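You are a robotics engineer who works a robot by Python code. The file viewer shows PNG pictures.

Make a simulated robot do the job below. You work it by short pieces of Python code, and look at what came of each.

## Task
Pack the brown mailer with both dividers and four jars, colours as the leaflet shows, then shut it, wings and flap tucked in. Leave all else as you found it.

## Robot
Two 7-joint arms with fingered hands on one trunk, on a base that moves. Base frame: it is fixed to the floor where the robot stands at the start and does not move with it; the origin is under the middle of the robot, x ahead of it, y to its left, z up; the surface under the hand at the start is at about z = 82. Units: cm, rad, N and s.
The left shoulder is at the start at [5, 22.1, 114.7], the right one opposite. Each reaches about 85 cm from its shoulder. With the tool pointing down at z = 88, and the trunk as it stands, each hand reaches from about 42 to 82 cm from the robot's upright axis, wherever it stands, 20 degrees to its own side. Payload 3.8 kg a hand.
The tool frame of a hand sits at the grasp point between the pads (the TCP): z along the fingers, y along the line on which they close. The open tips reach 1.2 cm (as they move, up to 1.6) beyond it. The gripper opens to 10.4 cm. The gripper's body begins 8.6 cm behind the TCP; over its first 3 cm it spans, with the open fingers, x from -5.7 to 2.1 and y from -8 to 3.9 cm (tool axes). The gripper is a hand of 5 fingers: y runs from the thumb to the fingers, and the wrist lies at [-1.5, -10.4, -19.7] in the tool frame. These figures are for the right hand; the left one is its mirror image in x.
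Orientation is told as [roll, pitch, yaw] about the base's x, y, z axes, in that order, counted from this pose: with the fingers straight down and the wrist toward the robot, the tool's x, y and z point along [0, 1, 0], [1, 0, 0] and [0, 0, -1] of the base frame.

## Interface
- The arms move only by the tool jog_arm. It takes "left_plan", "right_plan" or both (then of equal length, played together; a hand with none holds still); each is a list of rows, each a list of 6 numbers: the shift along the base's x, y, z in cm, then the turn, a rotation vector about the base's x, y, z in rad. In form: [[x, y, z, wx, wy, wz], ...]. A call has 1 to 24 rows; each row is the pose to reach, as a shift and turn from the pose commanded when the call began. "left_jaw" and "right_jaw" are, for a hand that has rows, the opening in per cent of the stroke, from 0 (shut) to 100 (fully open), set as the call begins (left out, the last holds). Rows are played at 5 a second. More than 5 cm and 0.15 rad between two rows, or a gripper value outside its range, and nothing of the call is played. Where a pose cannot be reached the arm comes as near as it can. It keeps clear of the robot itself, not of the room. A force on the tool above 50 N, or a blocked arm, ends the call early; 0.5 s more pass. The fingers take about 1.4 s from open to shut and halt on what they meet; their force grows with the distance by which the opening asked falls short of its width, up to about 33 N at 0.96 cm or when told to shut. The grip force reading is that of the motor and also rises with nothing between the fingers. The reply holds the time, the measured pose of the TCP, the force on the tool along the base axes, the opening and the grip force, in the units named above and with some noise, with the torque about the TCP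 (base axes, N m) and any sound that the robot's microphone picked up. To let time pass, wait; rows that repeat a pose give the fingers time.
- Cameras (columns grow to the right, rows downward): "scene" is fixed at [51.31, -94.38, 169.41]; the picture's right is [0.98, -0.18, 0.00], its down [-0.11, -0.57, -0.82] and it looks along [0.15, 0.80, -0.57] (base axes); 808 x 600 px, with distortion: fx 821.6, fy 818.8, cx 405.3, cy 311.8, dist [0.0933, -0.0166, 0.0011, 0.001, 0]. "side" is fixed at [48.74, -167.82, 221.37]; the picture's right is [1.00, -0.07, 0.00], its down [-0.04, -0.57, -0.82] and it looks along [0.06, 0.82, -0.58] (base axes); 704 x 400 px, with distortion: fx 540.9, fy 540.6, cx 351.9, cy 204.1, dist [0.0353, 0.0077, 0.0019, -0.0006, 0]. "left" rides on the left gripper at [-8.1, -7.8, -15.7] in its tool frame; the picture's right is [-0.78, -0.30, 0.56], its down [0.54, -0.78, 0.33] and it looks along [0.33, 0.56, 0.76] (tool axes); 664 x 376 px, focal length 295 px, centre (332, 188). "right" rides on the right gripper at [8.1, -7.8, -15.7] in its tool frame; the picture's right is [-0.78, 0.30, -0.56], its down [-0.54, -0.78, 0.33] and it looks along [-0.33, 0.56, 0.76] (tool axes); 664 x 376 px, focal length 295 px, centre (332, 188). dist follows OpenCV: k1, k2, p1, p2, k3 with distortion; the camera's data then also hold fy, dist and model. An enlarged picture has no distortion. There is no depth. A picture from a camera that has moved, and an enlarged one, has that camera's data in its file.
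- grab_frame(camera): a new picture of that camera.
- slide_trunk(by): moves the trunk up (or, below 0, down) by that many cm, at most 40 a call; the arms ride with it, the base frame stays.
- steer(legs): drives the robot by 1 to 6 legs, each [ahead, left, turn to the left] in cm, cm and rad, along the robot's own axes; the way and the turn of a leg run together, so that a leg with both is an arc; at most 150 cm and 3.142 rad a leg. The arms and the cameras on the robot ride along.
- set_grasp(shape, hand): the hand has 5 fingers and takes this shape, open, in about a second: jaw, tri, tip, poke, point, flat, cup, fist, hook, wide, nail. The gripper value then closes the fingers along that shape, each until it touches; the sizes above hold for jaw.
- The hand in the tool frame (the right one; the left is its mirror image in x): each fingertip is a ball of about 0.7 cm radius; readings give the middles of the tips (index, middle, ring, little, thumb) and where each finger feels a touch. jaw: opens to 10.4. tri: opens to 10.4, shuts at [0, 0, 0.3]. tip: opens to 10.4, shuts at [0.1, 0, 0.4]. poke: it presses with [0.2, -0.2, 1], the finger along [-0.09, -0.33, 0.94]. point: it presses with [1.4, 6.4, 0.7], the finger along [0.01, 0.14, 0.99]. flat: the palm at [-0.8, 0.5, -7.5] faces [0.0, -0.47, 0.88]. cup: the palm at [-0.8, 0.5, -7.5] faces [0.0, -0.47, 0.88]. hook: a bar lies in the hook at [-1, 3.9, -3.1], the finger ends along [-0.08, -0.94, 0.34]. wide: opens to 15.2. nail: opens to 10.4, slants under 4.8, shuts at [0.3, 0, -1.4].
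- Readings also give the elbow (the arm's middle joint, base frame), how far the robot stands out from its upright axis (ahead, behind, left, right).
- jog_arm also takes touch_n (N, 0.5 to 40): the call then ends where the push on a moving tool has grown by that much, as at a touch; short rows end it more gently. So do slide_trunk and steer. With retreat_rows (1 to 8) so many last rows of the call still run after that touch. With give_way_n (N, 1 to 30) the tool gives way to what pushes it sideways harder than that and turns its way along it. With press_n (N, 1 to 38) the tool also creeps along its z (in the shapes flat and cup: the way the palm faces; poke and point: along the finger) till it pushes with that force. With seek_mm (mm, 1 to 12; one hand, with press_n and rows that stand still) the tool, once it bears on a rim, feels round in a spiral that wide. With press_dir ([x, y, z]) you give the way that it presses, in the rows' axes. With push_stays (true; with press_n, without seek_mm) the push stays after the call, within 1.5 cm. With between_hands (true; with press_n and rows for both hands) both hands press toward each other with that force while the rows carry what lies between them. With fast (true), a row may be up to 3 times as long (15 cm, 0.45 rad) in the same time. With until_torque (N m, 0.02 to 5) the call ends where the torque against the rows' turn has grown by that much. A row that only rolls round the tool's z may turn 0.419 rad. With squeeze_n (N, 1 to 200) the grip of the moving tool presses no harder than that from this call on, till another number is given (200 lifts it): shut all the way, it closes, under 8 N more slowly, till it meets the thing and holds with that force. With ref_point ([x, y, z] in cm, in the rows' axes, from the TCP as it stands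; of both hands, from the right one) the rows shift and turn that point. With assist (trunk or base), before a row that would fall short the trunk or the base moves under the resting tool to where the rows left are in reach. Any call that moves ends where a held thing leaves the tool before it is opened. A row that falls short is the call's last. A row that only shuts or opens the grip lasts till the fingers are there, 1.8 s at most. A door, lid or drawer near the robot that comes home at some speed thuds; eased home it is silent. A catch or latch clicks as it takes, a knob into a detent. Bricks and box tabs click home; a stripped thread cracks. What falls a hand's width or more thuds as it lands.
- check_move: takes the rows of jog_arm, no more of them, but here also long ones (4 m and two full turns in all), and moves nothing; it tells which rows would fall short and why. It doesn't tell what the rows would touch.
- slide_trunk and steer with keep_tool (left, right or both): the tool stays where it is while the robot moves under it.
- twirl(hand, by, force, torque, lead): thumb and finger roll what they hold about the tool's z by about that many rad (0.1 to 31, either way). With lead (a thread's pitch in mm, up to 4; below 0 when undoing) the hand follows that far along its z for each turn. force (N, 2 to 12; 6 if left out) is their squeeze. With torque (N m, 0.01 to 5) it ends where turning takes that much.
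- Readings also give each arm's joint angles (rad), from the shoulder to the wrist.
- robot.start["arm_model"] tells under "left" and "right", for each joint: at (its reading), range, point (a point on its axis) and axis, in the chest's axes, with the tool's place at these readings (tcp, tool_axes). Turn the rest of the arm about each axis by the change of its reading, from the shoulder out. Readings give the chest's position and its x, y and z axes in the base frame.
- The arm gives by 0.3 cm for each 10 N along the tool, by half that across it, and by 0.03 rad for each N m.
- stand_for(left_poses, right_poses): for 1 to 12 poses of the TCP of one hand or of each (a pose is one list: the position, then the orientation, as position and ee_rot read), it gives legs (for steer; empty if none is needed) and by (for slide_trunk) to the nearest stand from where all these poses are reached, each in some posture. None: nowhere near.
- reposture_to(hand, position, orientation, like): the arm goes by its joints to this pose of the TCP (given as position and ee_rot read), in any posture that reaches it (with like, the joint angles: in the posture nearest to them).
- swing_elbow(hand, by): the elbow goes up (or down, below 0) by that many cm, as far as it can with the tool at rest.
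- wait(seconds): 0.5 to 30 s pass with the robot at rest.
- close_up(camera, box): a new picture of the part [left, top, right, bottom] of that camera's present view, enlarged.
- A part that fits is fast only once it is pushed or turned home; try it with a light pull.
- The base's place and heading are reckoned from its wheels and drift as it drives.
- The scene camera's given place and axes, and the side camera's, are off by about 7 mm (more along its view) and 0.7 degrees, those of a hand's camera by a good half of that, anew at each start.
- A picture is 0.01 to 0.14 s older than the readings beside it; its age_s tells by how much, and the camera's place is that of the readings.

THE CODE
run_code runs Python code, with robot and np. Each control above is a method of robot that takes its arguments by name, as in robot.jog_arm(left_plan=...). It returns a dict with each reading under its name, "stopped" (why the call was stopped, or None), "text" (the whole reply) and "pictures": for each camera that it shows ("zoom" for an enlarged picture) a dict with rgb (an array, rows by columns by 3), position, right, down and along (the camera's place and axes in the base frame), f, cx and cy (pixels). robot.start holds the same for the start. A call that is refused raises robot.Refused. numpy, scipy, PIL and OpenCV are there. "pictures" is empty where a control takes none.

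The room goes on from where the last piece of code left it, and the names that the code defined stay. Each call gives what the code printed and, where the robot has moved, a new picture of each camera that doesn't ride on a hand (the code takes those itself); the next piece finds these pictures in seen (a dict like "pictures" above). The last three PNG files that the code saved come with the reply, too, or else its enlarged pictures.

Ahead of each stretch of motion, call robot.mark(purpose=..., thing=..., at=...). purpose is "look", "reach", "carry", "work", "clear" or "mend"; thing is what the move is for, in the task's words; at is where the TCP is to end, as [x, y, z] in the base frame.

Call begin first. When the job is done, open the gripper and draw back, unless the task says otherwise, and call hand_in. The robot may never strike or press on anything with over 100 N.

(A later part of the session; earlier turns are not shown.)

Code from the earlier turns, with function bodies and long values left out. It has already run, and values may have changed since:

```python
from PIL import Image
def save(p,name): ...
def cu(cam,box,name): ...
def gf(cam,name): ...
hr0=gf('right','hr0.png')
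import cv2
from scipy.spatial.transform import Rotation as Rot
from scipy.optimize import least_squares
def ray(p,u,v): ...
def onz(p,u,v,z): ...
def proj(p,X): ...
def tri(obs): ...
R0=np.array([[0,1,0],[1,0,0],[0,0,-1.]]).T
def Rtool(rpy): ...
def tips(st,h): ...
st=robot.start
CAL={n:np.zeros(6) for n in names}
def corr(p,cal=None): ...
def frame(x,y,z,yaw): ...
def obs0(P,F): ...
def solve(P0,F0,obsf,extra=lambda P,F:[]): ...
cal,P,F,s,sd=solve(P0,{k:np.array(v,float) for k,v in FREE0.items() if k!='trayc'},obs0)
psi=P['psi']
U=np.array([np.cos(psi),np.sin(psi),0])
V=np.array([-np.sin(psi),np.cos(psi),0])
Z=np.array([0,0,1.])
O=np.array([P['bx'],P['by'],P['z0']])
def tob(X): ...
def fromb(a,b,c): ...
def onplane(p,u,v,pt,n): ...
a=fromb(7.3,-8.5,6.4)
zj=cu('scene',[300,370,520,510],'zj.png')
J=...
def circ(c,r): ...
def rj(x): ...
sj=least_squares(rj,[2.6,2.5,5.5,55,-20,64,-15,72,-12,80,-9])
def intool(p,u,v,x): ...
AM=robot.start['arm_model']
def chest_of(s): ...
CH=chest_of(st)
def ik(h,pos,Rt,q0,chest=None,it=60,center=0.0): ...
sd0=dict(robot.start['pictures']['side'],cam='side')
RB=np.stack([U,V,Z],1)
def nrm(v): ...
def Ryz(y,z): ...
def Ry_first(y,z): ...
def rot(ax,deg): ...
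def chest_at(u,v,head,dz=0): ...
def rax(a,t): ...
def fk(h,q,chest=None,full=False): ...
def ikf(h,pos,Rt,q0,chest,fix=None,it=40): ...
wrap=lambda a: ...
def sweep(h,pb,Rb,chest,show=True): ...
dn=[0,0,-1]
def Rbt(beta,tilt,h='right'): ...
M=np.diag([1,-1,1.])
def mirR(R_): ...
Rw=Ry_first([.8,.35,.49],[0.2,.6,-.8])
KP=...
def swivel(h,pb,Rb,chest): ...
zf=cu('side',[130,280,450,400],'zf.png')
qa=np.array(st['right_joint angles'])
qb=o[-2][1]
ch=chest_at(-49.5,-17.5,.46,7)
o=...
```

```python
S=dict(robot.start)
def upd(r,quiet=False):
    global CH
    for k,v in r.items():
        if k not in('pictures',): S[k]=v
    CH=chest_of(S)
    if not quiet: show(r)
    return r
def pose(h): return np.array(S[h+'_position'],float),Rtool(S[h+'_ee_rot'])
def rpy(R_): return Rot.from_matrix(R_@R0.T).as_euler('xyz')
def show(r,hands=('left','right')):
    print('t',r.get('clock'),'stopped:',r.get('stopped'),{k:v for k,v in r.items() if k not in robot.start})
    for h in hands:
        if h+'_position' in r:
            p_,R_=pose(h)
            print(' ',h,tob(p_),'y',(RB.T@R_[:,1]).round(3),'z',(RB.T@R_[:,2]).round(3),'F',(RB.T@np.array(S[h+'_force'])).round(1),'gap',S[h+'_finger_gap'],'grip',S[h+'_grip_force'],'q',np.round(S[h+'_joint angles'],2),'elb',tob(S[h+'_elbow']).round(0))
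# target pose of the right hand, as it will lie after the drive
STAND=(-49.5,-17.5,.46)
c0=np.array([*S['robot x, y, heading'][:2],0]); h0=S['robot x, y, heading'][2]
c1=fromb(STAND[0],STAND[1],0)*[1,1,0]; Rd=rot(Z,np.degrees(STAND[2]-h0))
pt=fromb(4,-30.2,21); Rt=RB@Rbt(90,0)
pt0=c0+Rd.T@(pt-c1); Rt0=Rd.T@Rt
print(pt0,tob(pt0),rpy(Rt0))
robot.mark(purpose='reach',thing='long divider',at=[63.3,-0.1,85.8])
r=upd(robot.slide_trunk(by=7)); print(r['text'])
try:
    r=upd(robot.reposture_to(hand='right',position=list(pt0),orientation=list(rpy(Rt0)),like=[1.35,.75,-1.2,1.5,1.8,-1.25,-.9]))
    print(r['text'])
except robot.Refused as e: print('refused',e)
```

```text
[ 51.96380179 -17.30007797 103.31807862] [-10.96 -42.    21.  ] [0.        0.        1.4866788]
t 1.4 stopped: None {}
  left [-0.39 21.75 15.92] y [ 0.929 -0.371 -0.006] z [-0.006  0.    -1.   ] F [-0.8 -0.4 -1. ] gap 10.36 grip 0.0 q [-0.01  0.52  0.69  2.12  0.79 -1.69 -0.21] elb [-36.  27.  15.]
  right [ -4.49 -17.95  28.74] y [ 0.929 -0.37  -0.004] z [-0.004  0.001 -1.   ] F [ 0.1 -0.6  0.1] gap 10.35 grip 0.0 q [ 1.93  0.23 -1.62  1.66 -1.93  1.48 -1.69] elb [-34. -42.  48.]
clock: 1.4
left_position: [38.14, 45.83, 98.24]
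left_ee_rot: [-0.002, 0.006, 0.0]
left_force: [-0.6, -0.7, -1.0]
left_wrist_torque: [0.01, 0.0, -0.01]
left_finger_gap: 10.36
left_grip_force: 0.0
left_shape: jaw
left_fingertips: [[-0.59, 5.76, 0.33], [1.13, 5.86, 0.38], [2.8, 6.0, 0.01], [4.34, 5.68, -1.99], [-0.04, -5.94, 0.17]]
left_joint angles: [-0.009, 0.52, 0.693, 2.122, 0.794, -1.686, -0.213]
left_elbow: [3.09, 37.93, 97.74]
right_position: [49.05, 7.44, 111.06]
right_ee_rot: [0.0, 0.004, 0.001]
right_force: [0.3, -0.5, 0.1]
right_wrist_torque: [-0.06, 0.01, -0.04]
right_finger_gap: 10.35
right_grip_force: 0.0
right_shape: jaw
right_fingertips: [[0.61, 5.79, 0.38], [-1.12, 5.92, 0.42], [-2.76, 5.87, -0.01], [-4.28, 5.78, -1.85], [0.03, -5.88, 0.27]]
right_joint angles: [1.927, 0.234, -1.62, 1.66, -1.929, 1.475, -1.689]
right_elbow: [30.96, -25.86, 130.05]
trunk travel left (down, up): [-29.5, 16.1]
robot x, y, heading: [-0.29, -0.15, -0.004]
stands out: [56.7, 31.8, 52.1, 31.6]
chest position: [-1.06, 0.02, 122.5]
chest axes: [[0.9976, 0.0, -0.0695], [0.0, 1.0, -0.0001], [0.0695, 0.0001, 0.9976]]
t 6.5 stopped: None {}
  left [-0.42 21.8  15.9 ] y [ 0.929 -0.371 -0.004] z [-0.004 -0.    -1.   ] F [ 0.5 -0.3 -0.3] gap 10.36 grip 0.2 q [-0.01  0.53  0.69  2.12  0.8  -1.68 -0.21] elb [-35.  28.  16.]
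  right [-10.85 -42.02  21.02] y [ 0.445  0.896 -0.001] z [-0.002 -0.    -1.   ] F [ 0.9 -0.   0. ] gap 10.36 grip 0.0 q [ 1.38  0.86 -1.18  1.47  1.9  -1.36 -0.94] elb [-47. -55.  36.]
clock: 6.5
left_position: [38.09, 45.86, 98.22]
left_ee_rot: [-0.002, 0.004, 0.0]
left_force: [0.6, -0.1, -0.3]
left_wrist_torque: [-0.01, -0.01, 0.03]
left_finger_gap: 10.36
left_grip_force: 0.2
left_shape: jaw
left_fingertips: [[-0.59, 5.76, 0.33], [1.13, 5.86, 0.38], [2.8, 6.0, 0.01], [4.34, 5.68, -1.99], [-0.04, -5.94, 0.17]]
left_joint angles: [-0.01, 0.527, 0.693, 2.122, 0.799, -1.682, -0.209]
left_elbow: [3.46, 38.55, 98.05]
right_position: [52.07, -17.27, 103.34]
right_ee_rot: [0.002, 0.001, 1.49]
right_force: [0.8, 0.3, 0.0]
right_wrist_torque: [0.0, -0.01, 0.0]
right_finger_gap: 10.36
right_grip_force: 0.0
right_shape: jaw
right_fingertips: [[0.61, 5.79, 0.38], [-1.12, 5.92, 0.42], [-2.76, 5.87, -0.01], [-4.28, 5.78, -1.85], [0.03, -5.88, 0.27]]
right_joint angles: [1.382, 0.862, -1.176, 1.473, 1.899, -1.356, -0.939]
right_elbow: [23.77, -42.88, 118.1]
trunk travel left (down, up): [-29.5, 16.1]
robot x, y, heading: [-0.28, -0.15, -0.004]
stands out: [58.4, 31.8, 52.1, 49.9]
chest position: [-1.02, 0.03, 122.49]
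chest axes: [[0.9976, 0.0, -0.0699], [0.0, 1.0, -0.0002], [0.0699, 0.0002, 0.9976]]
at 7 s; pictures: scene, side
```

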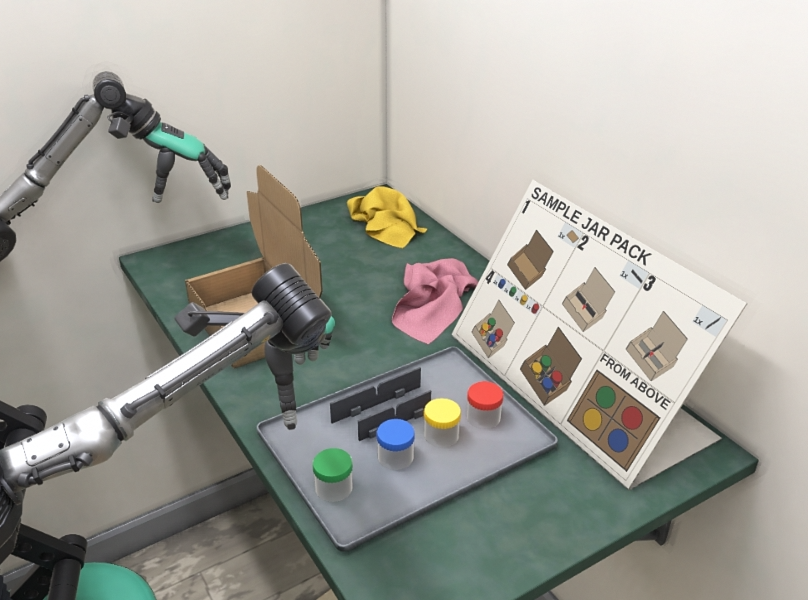

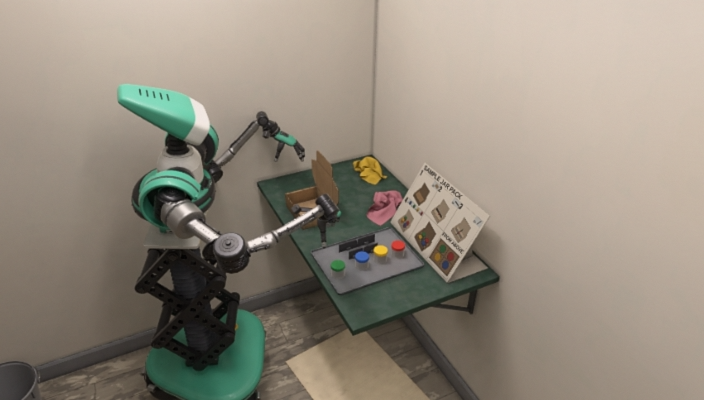

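```python
_cu,_gf=cu,gf
def cu(cam,box,name):
    p=_cu(cam,box,name); p['cam']=cam; return p
def gf(cam,name):
    p=_gf(cam,name); p['cam']=cam; return p
S1=dict(S)
hr1=gf('right','hr1.png'); hl1=gf('left','hl1.png')
d1=cu('scene',[130,100,340,260],'d1.png')
print(proj(corr(d1),tips(S,'left')).round(0))
```

```text
[[359. 363.]
 [361. 348.]
 [363. 326.]
 [351. 276.]
 [114. 373.]]
at 7 s; pictures: hr1.png, hl1.png, d1.png
```

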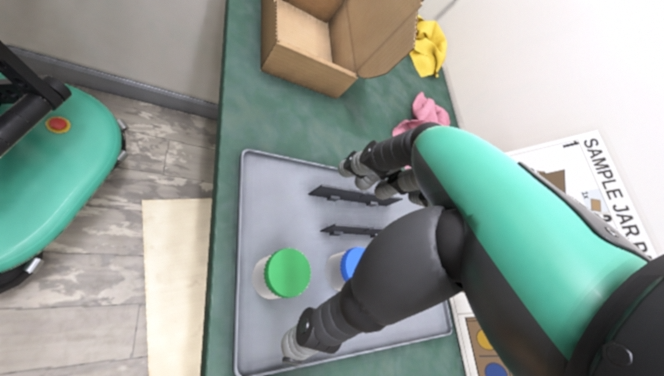

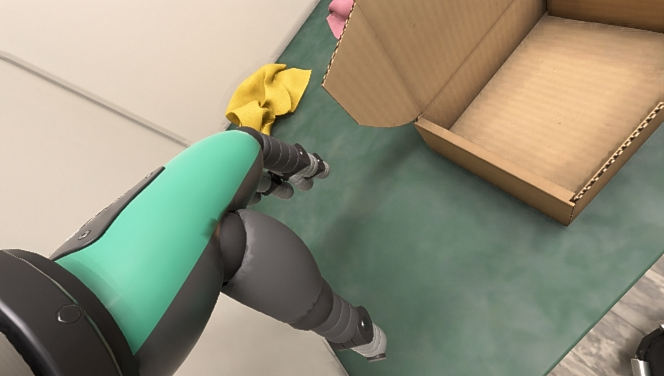

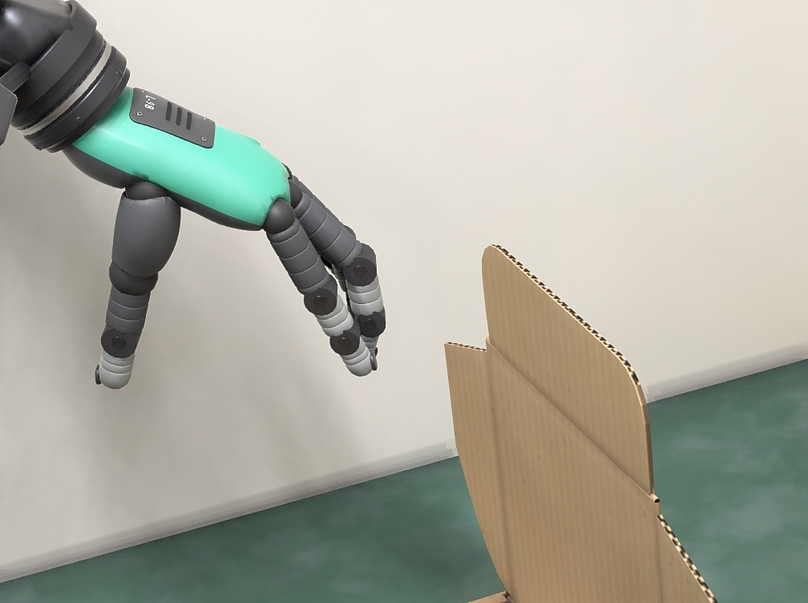

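```python
e1=cu('right',[250,160,410,305],'e1.png')
e2=cu('right',[245,0,435,107],'e2.png')
e3=cu('left',[400,60,664,230],'e3.png')
```

```text
at 7 s; pictures: e1.png, e2.png, e3.png
```

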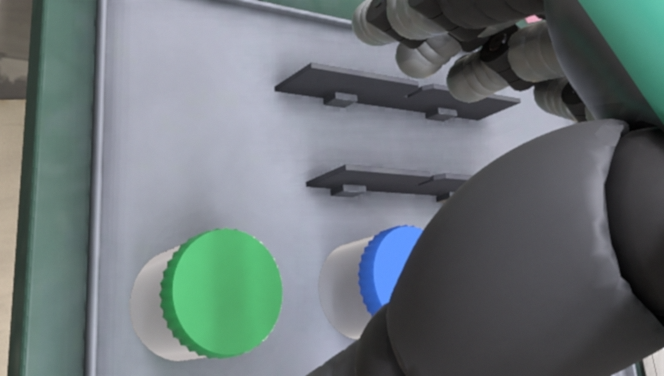

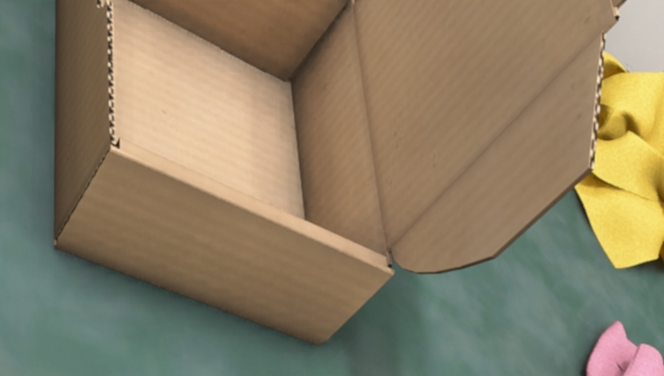

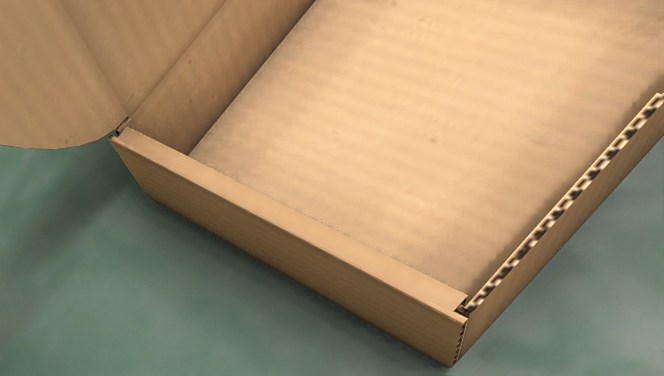

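```python
tL1=tips(S1,'left'); tR1=tips(S1,'right')
def obs1(P,F):
    B=frame(P['bx'],P['by'],P['z0'],P['psi']); D,W,H=P['D']/2,P['W']/2,P['H']
    L=frame(P['lx'],P['ly'],P['lz'],P['lpsi']); S_=frame(P['sx'],P['sy'],P['lz'],P['spsi']); l,s,h,t=P['LL']/2,P['SL']/2,P['DH'],P['T']/2
    return obs0(P,F)+[
    (d1,tL1[4],115,373,3),(d1,tL1[0],359,362,3),(d1,F['wLt'],445,343,2),(d1,F['lidR'],656,499,3),
    (e1,L(-l,-t,h),310,67,2),(e1,L(-l,-t,0),275,91,2),(e1,L(l,-t,h),520,102,2),(e1,S_(-s,-t,h),345,169,2),(e1,S_(-s,-t,0),306,185,2),
    (e2,B(-D,-W,H),111,150,2),(e2,B(D,-W,H),394,271,2),(e2,B(-D,-W,0),54,248,3),(e2,B(D,-W,0),321,346,3),(e2,F['wRt'],590,170,3),(e2,F['wRk'],495,256,3),
    (e3,B(-D,W,H),464,324,3),(e3,B(D,W,H),110,139,3),(e3,B(-D,W,0),452,368,3)]
cal,P,F,s,sd=solve(P,F,obs1); CAL.update(cal)
print({k:np.round(v,3) for k,v in cal.items()})
print({k:(round(P[k],3),round(sd[k],3)) for k in P})
print(np.round(s.fun[-60:],1))
psi=P['psi']; U=np.array([np.cos(psi),np.sin(psi),0]); V=np.array([-np.sin(psi),np.cos(psi),0]); O=np.array([P['bx'],P['by'],P['z0']]); RB=np.stack([U,V,Z],1)
pj=corr(zj); sj=least_squares(rj,sj.x); print(sj.x.round(2))
JB={k:tob([*sj.x[3+2*i:5+2*i],P['lz']+sj.x[2]]) for i,k in enumerate(J)}; print(JB)
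LB=tob([P['lx'],P['ly'],P['lz']]); SB=tob([P['sx'],P['sy'],P['lz']]); print(LB,SB,P['lpsi']-psi,P['spsi']-psi)
print('green by hand cam',tob(onplane(e1,228,293,fromb(*JB['green']),Z)))
O_true,RB_true=O.copy(),RB.copy()
# arc leg: the way runs along the robot's own axes while it turns
c0=np.array(S['robot x, y, heading'][:2]); h0=S['robot x, y, heading'][2]; dth=STAND[2]-h0
dw=fromb(STAND[0],STAND[1],0)[:2]-c0
a=-(h0+dth/2); leg=np.array([[np.cos(a),-np.sin(a)],[np.sin(a),np.cos(a)]])@dw*(dth/2)/np.sin(dth/2)
print('leg',leg,dth)
r=upd(robot.steer(legs=[[float(leg[0]),float(leg[1]),float(dth)]],keep_tool='left'))
print(S['robot x, y, heading'],tob([*S['robot x, y, heading'][:2],0]),S['stands out'])
```

```text
Traceback (most recent call last):
  File "code22", line 11, in <module>
    cal,P,F,s,sd=solve(P,F,obs1); CAL.update(cal)
                 ~~~~~^^^^^^^^^^
  File "code10", line 59, in solve
    s=least_squares(res,x0,loss='soft_l1',f_scale=2.)
  File "code10", line 52, in res
    if id(p) not in cache: cache[id(p)]=corr(p,cal)
                                        ~~~~^^^^^^^
  File "code10", line 8, in corr
    c=(cal or CAL)[p['cam']]
                   ~^^^^^^^
IndexError: only integers, slices (`:`), ellipsis (`...`), numpy.newaxis (`None`) and integer or boolean arrays are valid indices
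at 7 s; pictures: none, as the robot has not moved
```

```python
obs2=lambda P,F:[o for o in obs1(P,F) if isinstance(o[0],dict)]
cal,P,F,s,sd=solve(P,F,obs2); CAL.update(cal)
print({k:np.round(v,3) for k,v in cal.items()})
print({k:(round(float(P[k]),3),round(float(sd[k]),3)) for k in P})
print(np.round(s.fun[-60:],1))
psi=P['psi']; U=np.array([np.cos(psi),np.sin(psi),0]); V=np.array([-np.sin(psi),np.cos(psi),0]); O=np.array([P['bx'],P['by'],P['z0']]); RB=np.stack([U,V,Z],1)
pj=corr(zj); sj=least_squares(rj,sj.x); print(sj.x.round(2))
JB={k:tob([*sj.x[3+2*i:5+2*i],P['lz']+sj.x[2]]) for i,k in enumerate(J)}; print(JB)
LB=tob([P['lx'],P['ly'],P['lz']]); SB=tob([P['sx'],P['sy'],P['lz']]); print(LB,SB,P['lpsi']-psi,P['spsi']-psi)
print('green by hand cam',tob(onplane(e1,228,293,fromb(*JB['green']),Z)))
O_true,RB_true=O.copy(),RB.copy()
assert np.abs(s.fun).max()<6
xy0=np.array(S['robot x, y, heading'][:2]); h0=S['robot x, y, heading'][2]; dth=STAND[2]-h0
dw=fromb(STAND[0],STAND[1],0)[:2]-xy0
ang=-(h0+dth/2); leg=np.array([[np.cos(ang),-np.sin(ang)],[np.sin(ang),np.cos(ang)]])@dw*(dth/2)/np.sin(dth/2)
print('leg',leg,dth)
r=upd(robot.steer(legs=[[float(leg[0]),float(leg[1]),float(dth)]],keep_tool='left'))
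print(S['robot x, y, heading'],tob([*S['robot x, y, heading'][:2],0]),S['stands out'])
```

```text
{'scene': array([ 0.004,  0.273, -0.104, -0.009,  0.004, -0.004]), 'side': array([ 0.134,  0.164, -0.399,  0.006,  0.009, -0.001]), 'right': array([-0.137,  0.178,  0.807,  0.005,  0.004,  0.001]), 'left': array([-0.106, -0.017,  0.294, -0.001, -0.   , -0.003])}
{'bx': (46.539, 0.054), 'by': (25.779, 0.108), 'z0': (82.31, 0.141), 'psi': (0.379, 0.003), 'D': (14.944, 0.063), 'W': (20.04, 0.109), 'H': (6.324, 0.081), 'lx': (65.113, 0.042), 'ly': (0.625, 0.048), 'lz': (82.576, 0.139), 'lpsi': (0.378, 0.003), 'LL': (16.08, 0.064), 'DH': (3.969, 0.04), 'T': (0.269, 0.03), 'sx': (67.138, 0.047), 'sy': (-4.482, 0.055), 'spsi': (0.376, 0.005), 'SL': (12.702, 0.059)}
[-0.4  0.   0.   0.2 -0.3  0.4  0.2  0.1  0.8  0.3 -0.   0.1  0.6  0.1
  0.6  0.4  0.1  0.9 -0.3 -0.8 -0.2  0.2 -0.2 -0.4 -0.2 -0.5  0.8 -0.7
 -0.3  0.2  0.1 -0.7 -0.2 -0.6  0.2  0.3  0.   0.5 -0.1 -0.8  0.3 -0.4
  0.2  0.3 -0.4  0.6  0.8 -0.1 -0.4  0.5  1.5  0.8  0.7  0.2 -0.3 -0.1
  0.5 -0.2 -0.  -0.5]
[  2.63   2.59   4.83  56.58 -15.08  66.04 -10.88  73.56  -7.69  80.77
  -5.02]
{'green': array([ -5.79, -41.68,   5.1 ]), 'blue': array([  4.56, -41.28,   5.1 ]), 'yellow': array([ 12.73, -41.09,   5.1 ]), 'red': array([ 20.41, -41.28,   5.1 ])}
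[  7.95 -30.24   0.27] [  7.95 -35.73   0.27] -0.001203528313731883 -0.003300872060898574
green by hand cam [ -5.85 -41.99   5.1 ]
leg [  5.20724663 -10.15694945] 0.464
t 11.1 stopped: None {}
  left [-0.38 21.46 15.77] y [ 0.93  -0.368 -0.001] z [-0.002 -0.002 -1.   ] F [-0.6 -0.3 -0.4] gap 10.36 grip 0.1 q [ 0.47  0.6   0.13  1.74  0.88 -1.59 -0.38] elb [-38.  22.  19.]
  right [  4.   -30.51  21.04] y [-0.001  1.    -0.003] z [ 0.    -0.003 -1.   ] F [-0.1 -0.4  0.3] gap 10.36 grip 0.0 q [ 1.38  0.87 -1.18  1.48  1.9  -1.36 -0.94] elb [-22. -58.  36.]
[7.27, -8.59, 0.457] [-49.2  -17.41 -82.31] [59.9, 36.5, 45.4, 50.0]
at 11 s; pictures: scene, side
```

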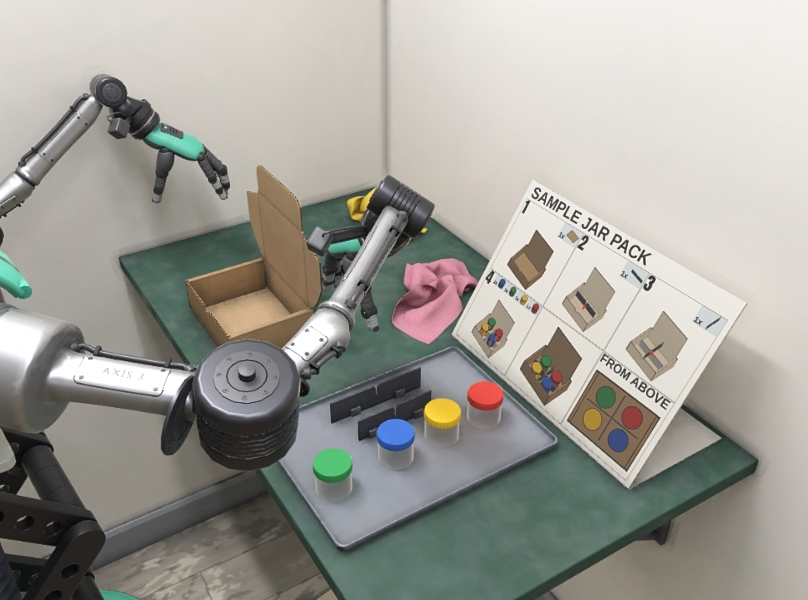

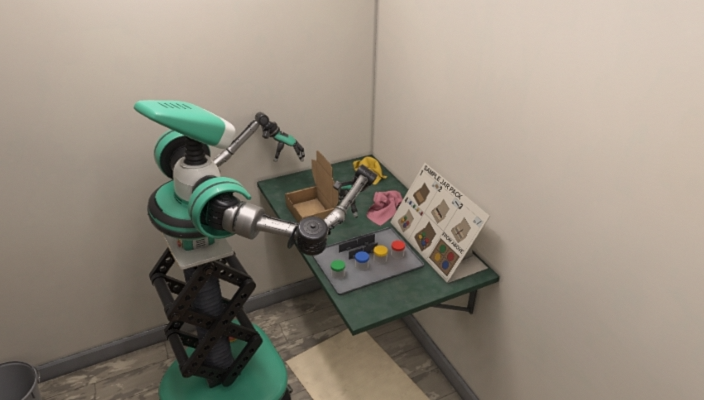

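```python
r=upd(robot.set_grasp(shape='tri',hand='right')); print(S['right_fingertips'])
S2=dict(S)
g1=cu('right',[150,130,370,330],'g1.png')
g2=cu('right',[80,0,330,140],'g2.png')
g3=cu('left',[400,60,664,230],'g3.png')
def BOXPTS():
    D,W,H=P['D']/2,P['W']/2,P['H']
    return {'FRt':(-D,-W,H),'BRt':(D,-W,H),'FLt':(-D,W,H),'BLt':(D,W,H),'FRb':(-D,-W,0),'BRb':(D,-W,0),'FLb':(-D,W,0)}
def pb(p,b): return proj(corr(p),fromb(*b))[0].round(1)
for k,b in BOXPTS().items(): print(k,pb(g2,b),pb(g3,b))
for nm,c_,l_ in (('L',LB,P['LL']/2),('S',SB,P['SL']/2)):
    print(nm,[pb(g1,c_+[a_*l_,0,h_]) for a_ in(-1,1) for h_ in(0,P['DH'])])
print('green',pb(g1,JB['green']))
```

```text
t 12.0 stopped: None {}
  left [-0.37 21.46 15.76] y [ 0.93  -0.368 -0.001] z [-0.002 -0.002 -1.   ] F [ 0.3 -0.1 -0.2] gap 10.36 grip 0.0 q [ 0.46  0.6   0.13  1.74  0.88 -1.59 -0.38] elb [-38.  22.  19.]
  right [  4.01 -30.53  21.02] y [-0.001  1.    -0.003] z [ 0.    -0.003 -1.   ] F [-0.   0.4  0.3] gap 10.19 grip 0.1 q [ 1.38  0.87 -1.18  1.48  1.9  -1.35 -0.94] elb [-22. -58.  36.]
[[0.89, 5.78, 0.3], [-0.86, 5.97, 0.38], [-2.51, -0.71, -5.2], [-3.59, -0.9, -5.74], [0.03, -5.88, 0.27]]
FRt [432.8 207.5] [ 975.6 -232.3]
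BRt [677.8 392.5] [ 415.  -241.3]
FLt [584.5  22.5] [465.2 330.1]
BLt [763.5 185.8] [108.9 141.2]
FRb [393.5 280.9] [855.  -63.4]
BRb [617.6 439.1] [ 413.5 -120.8]
FLb [539.8  97.2] [453.5 375.9]
L [array([216.3, 243.8]), array([232.3, 232.5]), array([433.8, 350.9]), array([466.1, 350.6])]
S [array([189.6, 350. ]), array([204.2, 349.6]), array([382.9, 430.5]), array([414. , 437.8])]
green [-66. 434.]
at 12 s; pictures: scene, side, g1.png, g2.png, g3.png
```

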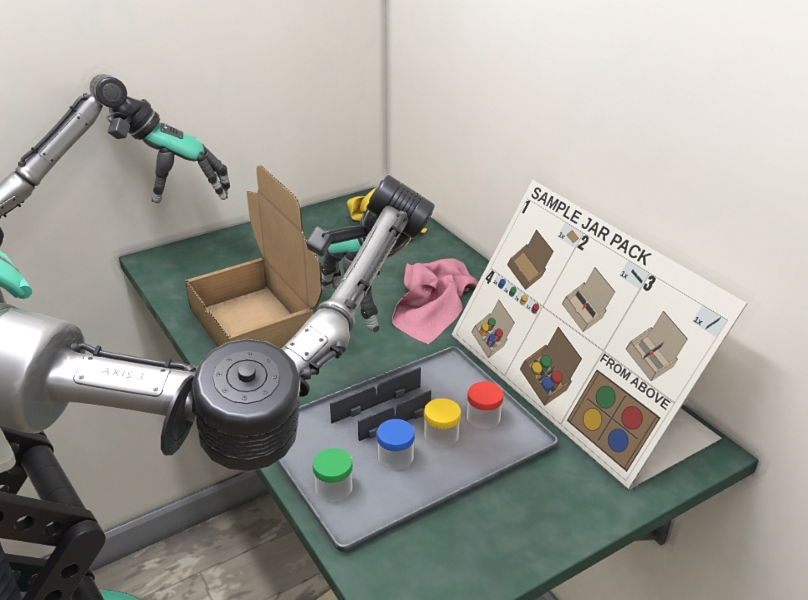

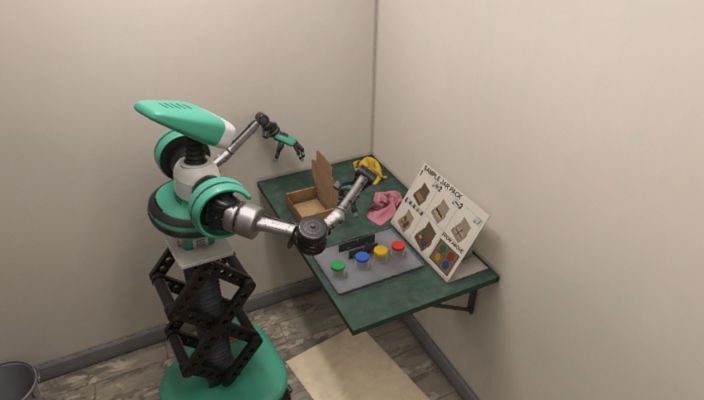

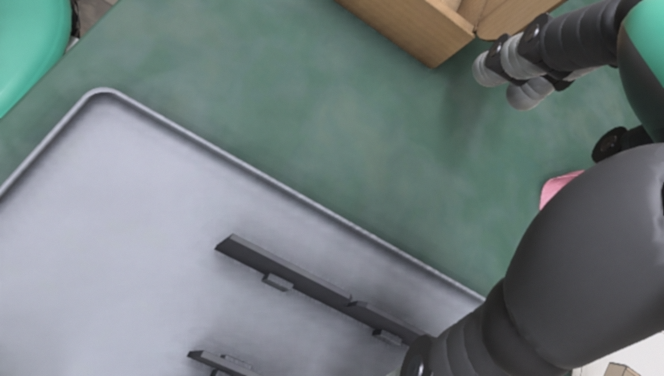

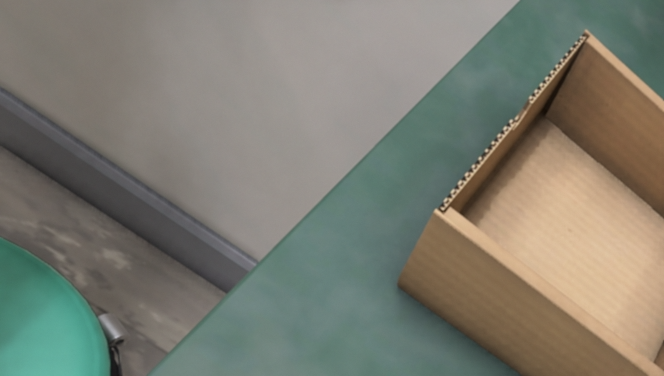

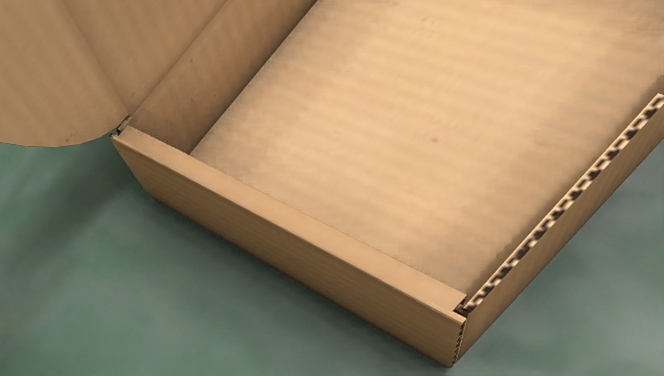

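```python
l_,s_,h_,t_=P['LL']/2,P['SL']/2,P['DH'],.15
BP=BOXPTS()
DOBS=[(g1,LB+[-l_,-t_,0],215,249,1.5),(g1,LB+[-l_,0,h_],231,235,1.5),(g1,SB+[-s_,-t_,0],187,355,1.5),(g1,SB+[-s_,0,h_],202,352,1.5),(g1,BP['BRb'],433,68,2),(g1,BP['BRt'],476,36,2),
(g2,BP['FRt'],435,211,2),(g2,BP['FLt'],588,30,2),(g2,BP['FRb'],398,285,2),(g3,BP['FLt'],464,323,2),(g3,BP['BLt'],111,137,2),(g3,BP['FLb'],452,367,2)]
def rdrift(x):
    Rb_=rax(Z,x[3])@RB_true; O_=O_true+RB_true@x[:3]
    return np.r_[np.concatenate([(proj(corr(p),O_+Rb_@np.array(b))[0]-[u,v])/sg for p,b,u,v,sg in DOBS]),x[2]/.15]
sdft=least_squares(rdrift,np.zeros(4)); print(sdft.x.round(4),sdft.fun.round(1))
def setdrift(x):
    global O,RB,U,V
    RB=rax(Z,x[3])@RB_true; O=O_true+RB_true@x[:3]; U,V=RB[:,0].copy(),RB[:,1].copy()
setdrift(sdft.x)
# fixed cameras live in the true frame: carry them into the drifted one
_corr=corr
def corr(p,cal=None):
    q=_corr(p,cal)
    if p['cam'] in('scene','side'):
        T=RB@RB_true.T
        q['position']=O+T@(q['position']-O_true)
        for k in('right','down','along'): q[k]=T@q[k]
    return q
g4=cu('scene',[310,250,430,340],'g4.png'); print(proj(corr(g4),tips(S,'right')).round(0))
g5=cu('scene',[130,100,340,260],'g5.png'); print(proj(corr(g5),tips(S,'left')).round(0))
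show(S)
```

```text
[ 0.1593 -0.1674  0.0046 -0.0034] [-0.5  0.1  0.4  0.6 -0.1  0.9  0.6  1.  -0.9  0.4 -1.   0.1 -0.6 -0.
 -0.9 -2.1 -1.8 -0.5 -1.2 -0.1 -1.3 -0.4 -0.6  1.5  0. ]
[[107. 255.]
 [174. 230.]
 [390. 132.]
 [439.  99.]
 [417. 513.]]
[[357. 367.]
 [359. 352.]
 [361. 330.]
 [349. 280.]
 [112. 379.]]
t 12.0 stopped: None {}
  left [-0.6  21.62 15.76] y [ 0.931 -0.365 -0.001] z [-0.002 -0.002 -1.   ] F [ 0.3 -0.1 -0.2] gap 10.36 grip 0.0 q [ 0.46  0.6   0.13  1.74  0.88 -1.59 -0.38] elb [-38.  22.  19.]
  right [  3.96 -30.35  21.02] y [-0.005  1.    -0.003] z [ 0.    -0.003 -1.   ] F [-0.   0.4  0.3] gap 10.19 grip 0.1 q [ 1.38  0.87 -1.18  1.48  1.9  -1.35 -0.94] elb [-22. -58.  36.]
at 12 s; pictures: g4.png, g5.png
```

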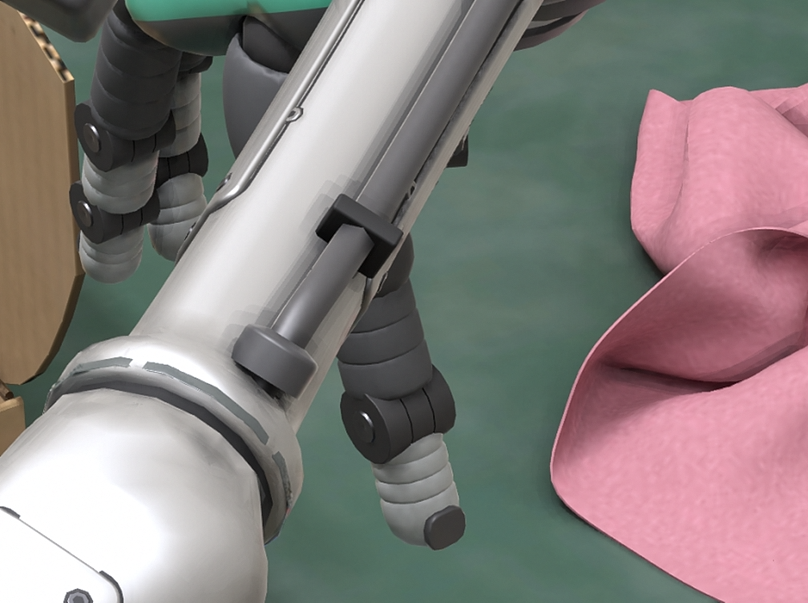

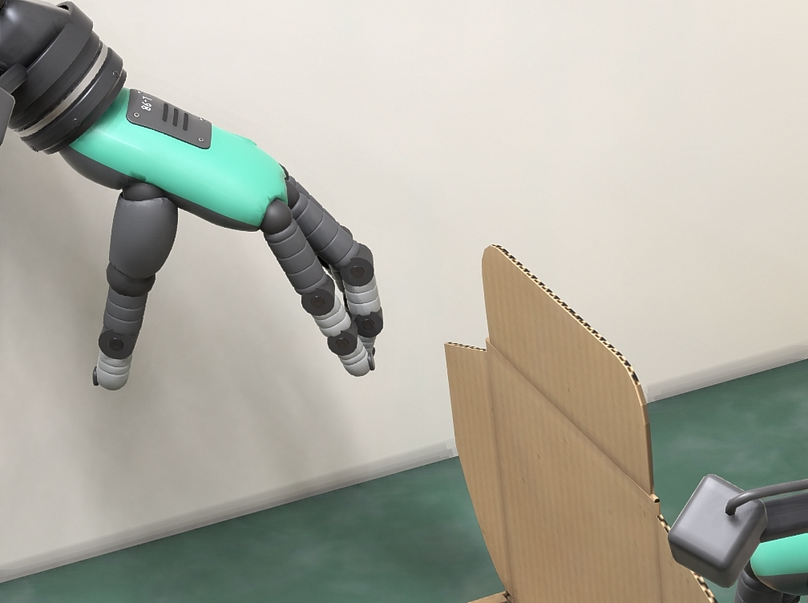

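```python
from scipy.interpolate import CubicSpline, PchipInterpolator
def curve(h,wps):
    # wps: list of (pos in box frame, R in box frame); returns dense samples
    p0,R0_=pose(h); Ps=[p0]+[fromb(*w[0]) for w in wps]; Rs=[R0_]
    for w in wps: Rs.append(Rs[-1] if w[1] is None else RB@w[1])
    rv=np.array([Rot.from_matrix(R_@R0_.T).as_rotvec() for R_ in Rs]); Ps=np.array(Ps)
    d=np.array([max(np.linalg.norm(Ps[i+1]-Ps[i]),25*np.linalg.norm(Rot.from_matrix(Rs[i+1]@Rs[i].T).as_rotvec()),1e-3) for i in range(len(wps))])
    t=np.r_[0,np.cumsum(d)]
    f=PchipInterpolator(t,np.c_[Ps-p0,rv]) if len(wps)>1 else (lambda s_:np.outer(np.atleast_1d(s_)/t[-1],np.r_[Ps[1]-p0,rv[1]]))
    return f,t[-1]
def ease(n,a=.3,b=.3):
    x=(np.arange(n)+.5)/n; v=np.minimum(1,np.minimum(x/a if a else 1,(1-x)/b if b else 1)); v=np.maximum(v,.12); return np.cumsum(v)/v.sum()
def steps_ok(rows):
    rr=np.vstack([np.zeros(6),rows]); dp=np.linalg.norm(np.diff(rr[:,:3],axis=0),axis=1).max()
    da=max(np.linalg.norm((Rot.from_rotvec(rr[i+1,3:])*Rot.from_rotvec(rr[i,3:]).inv()).as_rotvec()) for i in range(len(rows)))
    return dp<4.9 and da<.147 and np.linalg.norm(np.diff(rr[:,3:],axis=0),axis=1).max()<.149
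def plan(W,step=3.,n=None,a=.3,b=.3):
    cs={h:curve(h,w) for h,w in W.items()}
    n=n or int(np.clip(np.ceil(max(c[1] for c in cs.values())/step/(1-(a+b)/2)),2,24))
    while True:
        rows={h:c[0](ease(n,a,b)*c[1]) for h,c in cs.items()}
        if all(steps_ok(x) for x in rows.values()): return rows
        if n<24: n+=1
        elif a>.02: a*=.7; b*=.7
        else: raise ValueError('too long for one call')
def check(rows):
    r=robot.check_move(**{h+'_plan':x.tolist() for h,x in rows.items()})
    bad=[k for k in r if 'short' in k]
    if bad: print(r['text'])
    return not bad
def go(W,step=3.,n=None,a=.3,b=.3,hold=0,chk=True,**kw):
    rows=plan(W,step,n,a,b)
    if hold: rows={h:np.vstack([x]+[x[-1:]]*hold)[:24] for h,x in rows.items()}
    if chk and not check(rows): raise RuntimeError('would fall short')
    r=robot.jog_arm(**{h+'_plan':x.tolist() for h,x in rows.items()},**kw)
    upd(r,True); show(r,tuple(W)); return r
def still(h,n=1,**kw):
    r=robot.jog_arm(**{h+'_plan':[[0]*6]*n},**kw); upd(r,True); show(r,(h,)); return r
def overlay(p,segs,name,pts=()):
    im=np.ascontiguousarray(np.asarray(p['rgb']).astype(np.uint8)).copy(); q=corr(p)
    for a_,b_ in segs:
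        uv=proj(q,[fromb(*a_),fromb(*b_)])
        if np.abs(uv).max()<1e4: cv2.line(im,tuple((uv[0]*16).astype(int)),tuple((uv[1]*16).astype(int)),(255,0,255),1,cv2.LINE_AA,4)
    for X in pts:
        uv=proj(q,X)[0]; cv2.circle(im,tuple((uv*16).astype(int)),32,(255,255,0),-1,cv2.LINE_AA,4)
    Image.fromarray(im).save(name)
def plate(c,ax,L,hh=3.97,off=(0,0,0),up=(0,0,1)):
    c=np.array(c,float)+off; ax=np.array(ax,float); up=np.array(up,float)
    k=[c-ax*L/2,c+ax*L/2,c+ax*L/2+up*hh,c-ax*L/2+up*hh]
    return [(k[i],k[(i+1)%4]) for i in range(4)]+[(c+up*hh/2,c+up*hh)]
GL=LB+[2.0,0,3.03]
robot.mark(purpose='reach',thing='long divider',at=fromb(*GL).tolist())
go({'right':[(GL+[-1,0,9],Rbt(90,0)),(GL+[0,0,3.5],Rbt(90,0))]},right_jaw=26)
print(S['right_fingertips'])
k1=cu('right',[170,110,450,290],'k1.png')
overlay(k1,plate(LB,[1,0,0],P['LL'],off=(0,-.15,0))+plate(SB,[1,0,0],P['SL'],off=(0,.15,0)),'k1o.png',tips(S,'right'))
k2=cu('scene',[320,320,460,440],'k2.png')
```

```text
t 14.1 stopped: None {"right joints allow a turn about the tool's z of": [3.491, -0.349]}
  right [  9.95 -30.28   6.65] y [-0.005  1.    -0.003] z [-0.002 -0.003 -1.   ] F [ 0.6 -0.  -0.8] gap 2.67 grip 0.0 q [ 1.24  0.61 -1.23  0.99  1.86 -1.24 -1.28] elb [-19. -52.  31.]
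[[0.81, 1.97, 0.39], [-0.95, 1.97, 0.24], [-2.38, -0.72, -5.55], [-3.64, -0.81, -6.2], [0.07, -2.01, 0.34]]
at 14 s; pictures: scene, side, k1.png, k1o.png, k2.png
```

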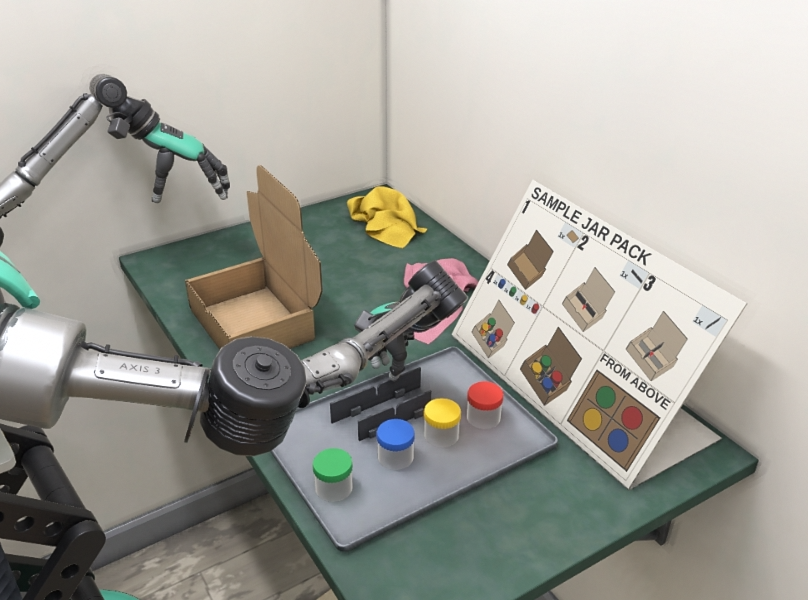

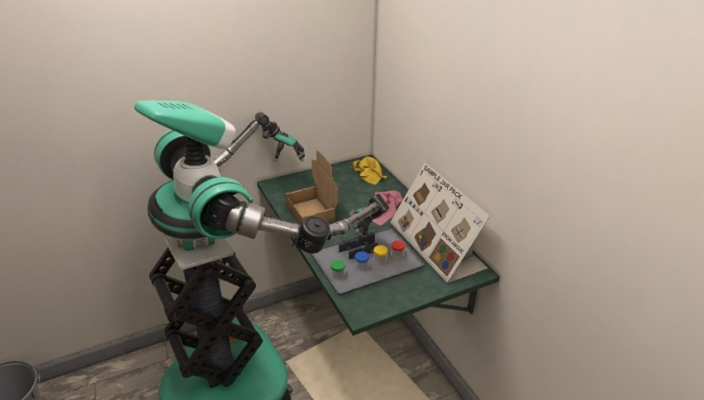

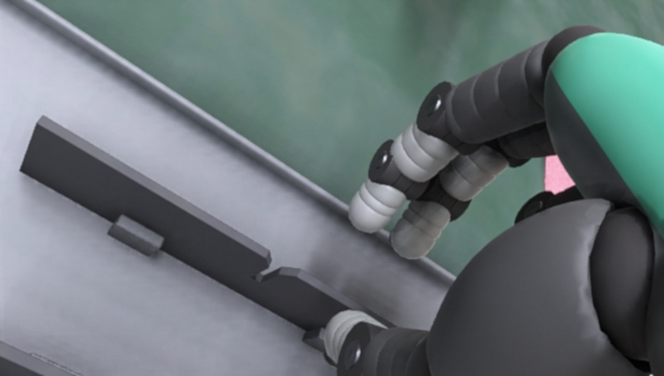

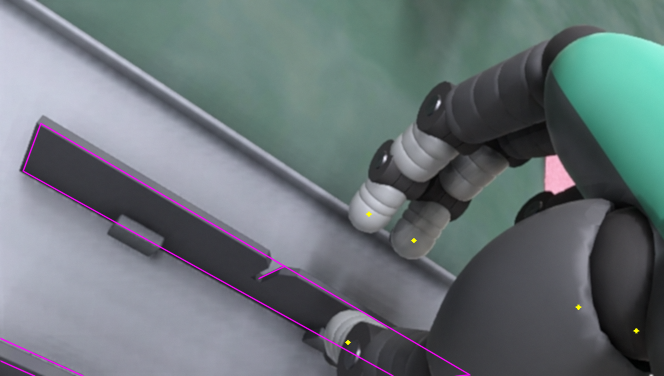

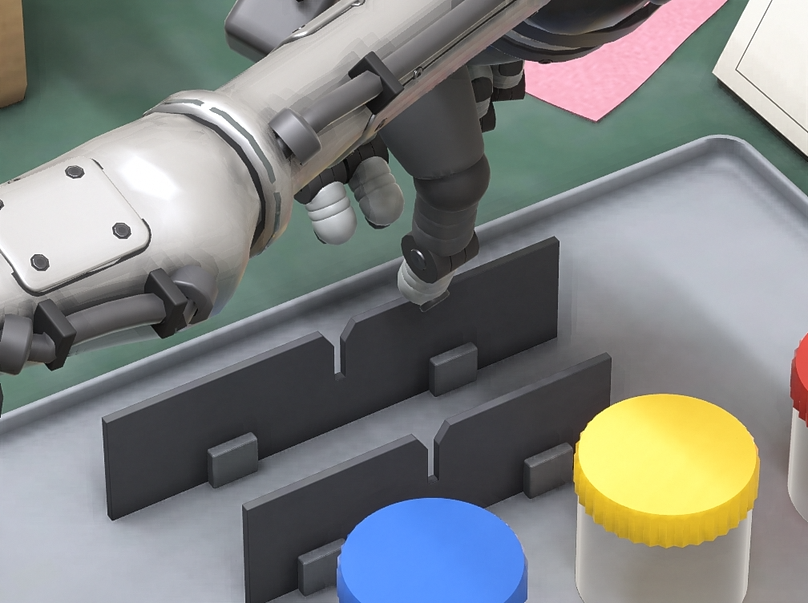

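```python
go({'right':[(GL,Rbt(90,0))]},n=4)
r=still('right',1,right_jaw=0,squeeze_n=10)
print(S['right_fingertips']); print([ (k,v) for k,v in r.items() if 'touch' in k])
k1=cu('right',[170,110,450,290],'k1.png')
overlay(k1,plate(LB,[1,0,0],P['LL'],off=(0,-.15,0)),'k1.png',tips(S,'right'))
```

```text
t 15.4 stopped: None {"right joints allow a turn about the tool's z of": [3.491, -0.349]}
  right [ 10.14 -30.25   3.33] y [0.004 1.    0.004] z [ 0.002  0.004 -1.   ] F [0.1 0.1 0.3] gap 2.81 grip 0.0 q [ 1.18  0.57 -1.22  0.92  1.85 -1.2  -1.34] elb [-20. -51.  29.]
t 17.3 stopped: None {'left_mean force': [-0.04, -0.07, 0.01], 'right_mean force': [-0.05, 0.01, 0.31], 'right_touch': [[0.9, 0.03, 0.39], [-0.83, -0.04, 0.38], None, None, [-0.08, -0.34, 0.32]], "right joints allow a turn about the tool's z of": [3.491, -0.349]}
  right [ 10.17 -30.23   3.35] y [0.004 1.    0.004] z [ 0.002  0.004 -1.   ] F [ 0.2 -0.7  1. ] gap 0.0 grip 10.5 q [ 1.19  0.57 -1.22  0.92  1.85 -1.2  -1.34] elb [-20. -51.  29.]
[[0.92, 0.63, 0.37], [-0.93, 0.6, 0.39], [-2.43, -0.75, -5.61], [-3.7, -0.82, -6.23], [0.03, -0.91, 0.24]]
[('right_touch', [[0.9, 0.03, 0.39], [-0.83, -0.04, 0.38], None, None, [-0.08, -0.34, 0.32]])]
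at 17 s; pictures: scene, side, k1.png
```

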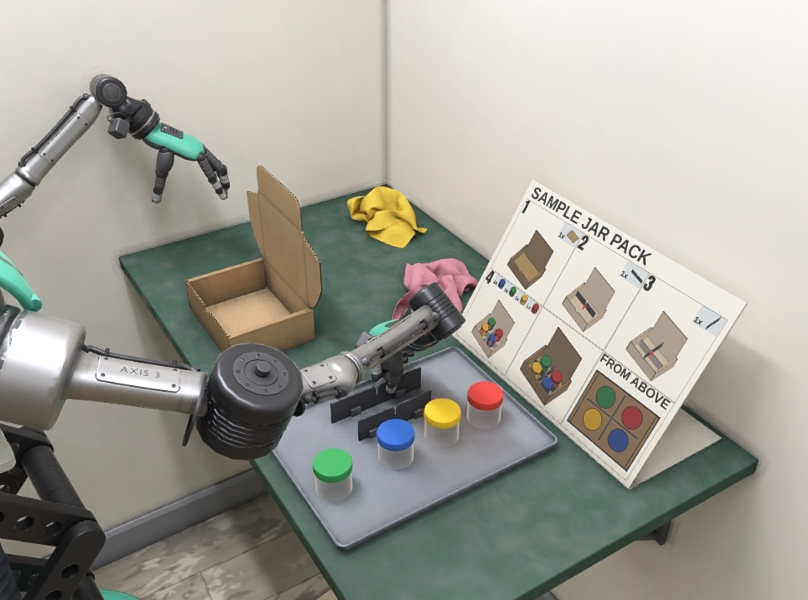

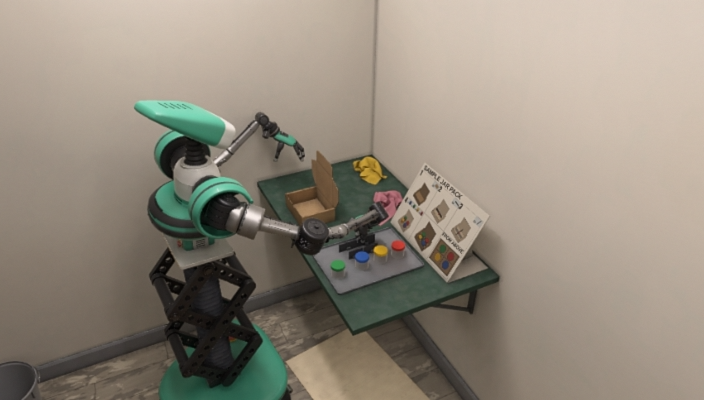

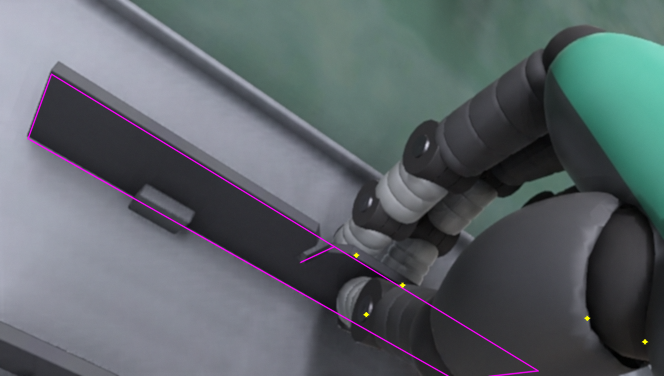

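```python
robot.mark(purpose='carry',thing='long divider',at=fromb(.45,-2.2,3.4).tolist())
p_=tob(pose('right')[0])
go({'right':[(p_+[0,0,3],Rbt(90,0)),([4,-26,12],Rbt(65,0)),([-.5,-14,12.5],Rbt(20,0)),([.45,-2.2,11],Rbt(0,0))]},step=3.2,a=.3,b=.25)
print(S['right_fingertips'],S.get('right_touch'))
k1=cu('right',[120,90,450,290],'k1.png')
def held(h,c,L,hh=3.97,R_=np.eye(3)):
    p_,Rt=pose(h); Rb=RB.T@Rt@R_; cb=RB.T@(p_+Rt@np.array(c)-O)
    return plate(cb,Rb[:,0],L,hh,up=-Rb[:,2])
overlay(k1,held('right',[2.22,-.32,3.08],P['LL']),'k1.png',tips(S,'right'))
k2=cu('scene',[170,220,340,370],'k2.png')
k3=cu('left',[440,0,664,200],'k3.png')
```

```text
t 22.0 stopped: None {'right_touch': [[0.87, 0.21, 0.35], [-0.74, 0.06, 0.36], None, None, [-0.03, -0.13, 0.3]], "right joints allow a turn about the tool's z of": [1.047, -2.269]}
  right [ 0.33 -2.2  11.04] y [ 1.     0.007 -0.001] z [-0.001  0.004 -1.   ] F [ 0.6  0.4 -0.5] gap 0.0 grip 10.1 q [ 1.28  0.07 -1.44  1.46  0.56 -1.54  1.44] elb [-17. -36.  30.]
[[0.8, 0.73, 0.46], [-0.83, 0.52, 0.36], [-2.47, -0.42, -6.47], [-3.78, -0.54, -7.07], [0.01, -0.7, 0.31]] [[0.87, 0.21, 0.35], [-0.74, 0.06, 0.36], None, None, [-0.03, -0.13, 0.3]]
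at 22 s; pictures: scene, side, k1.png, k2.png, k3.png
```

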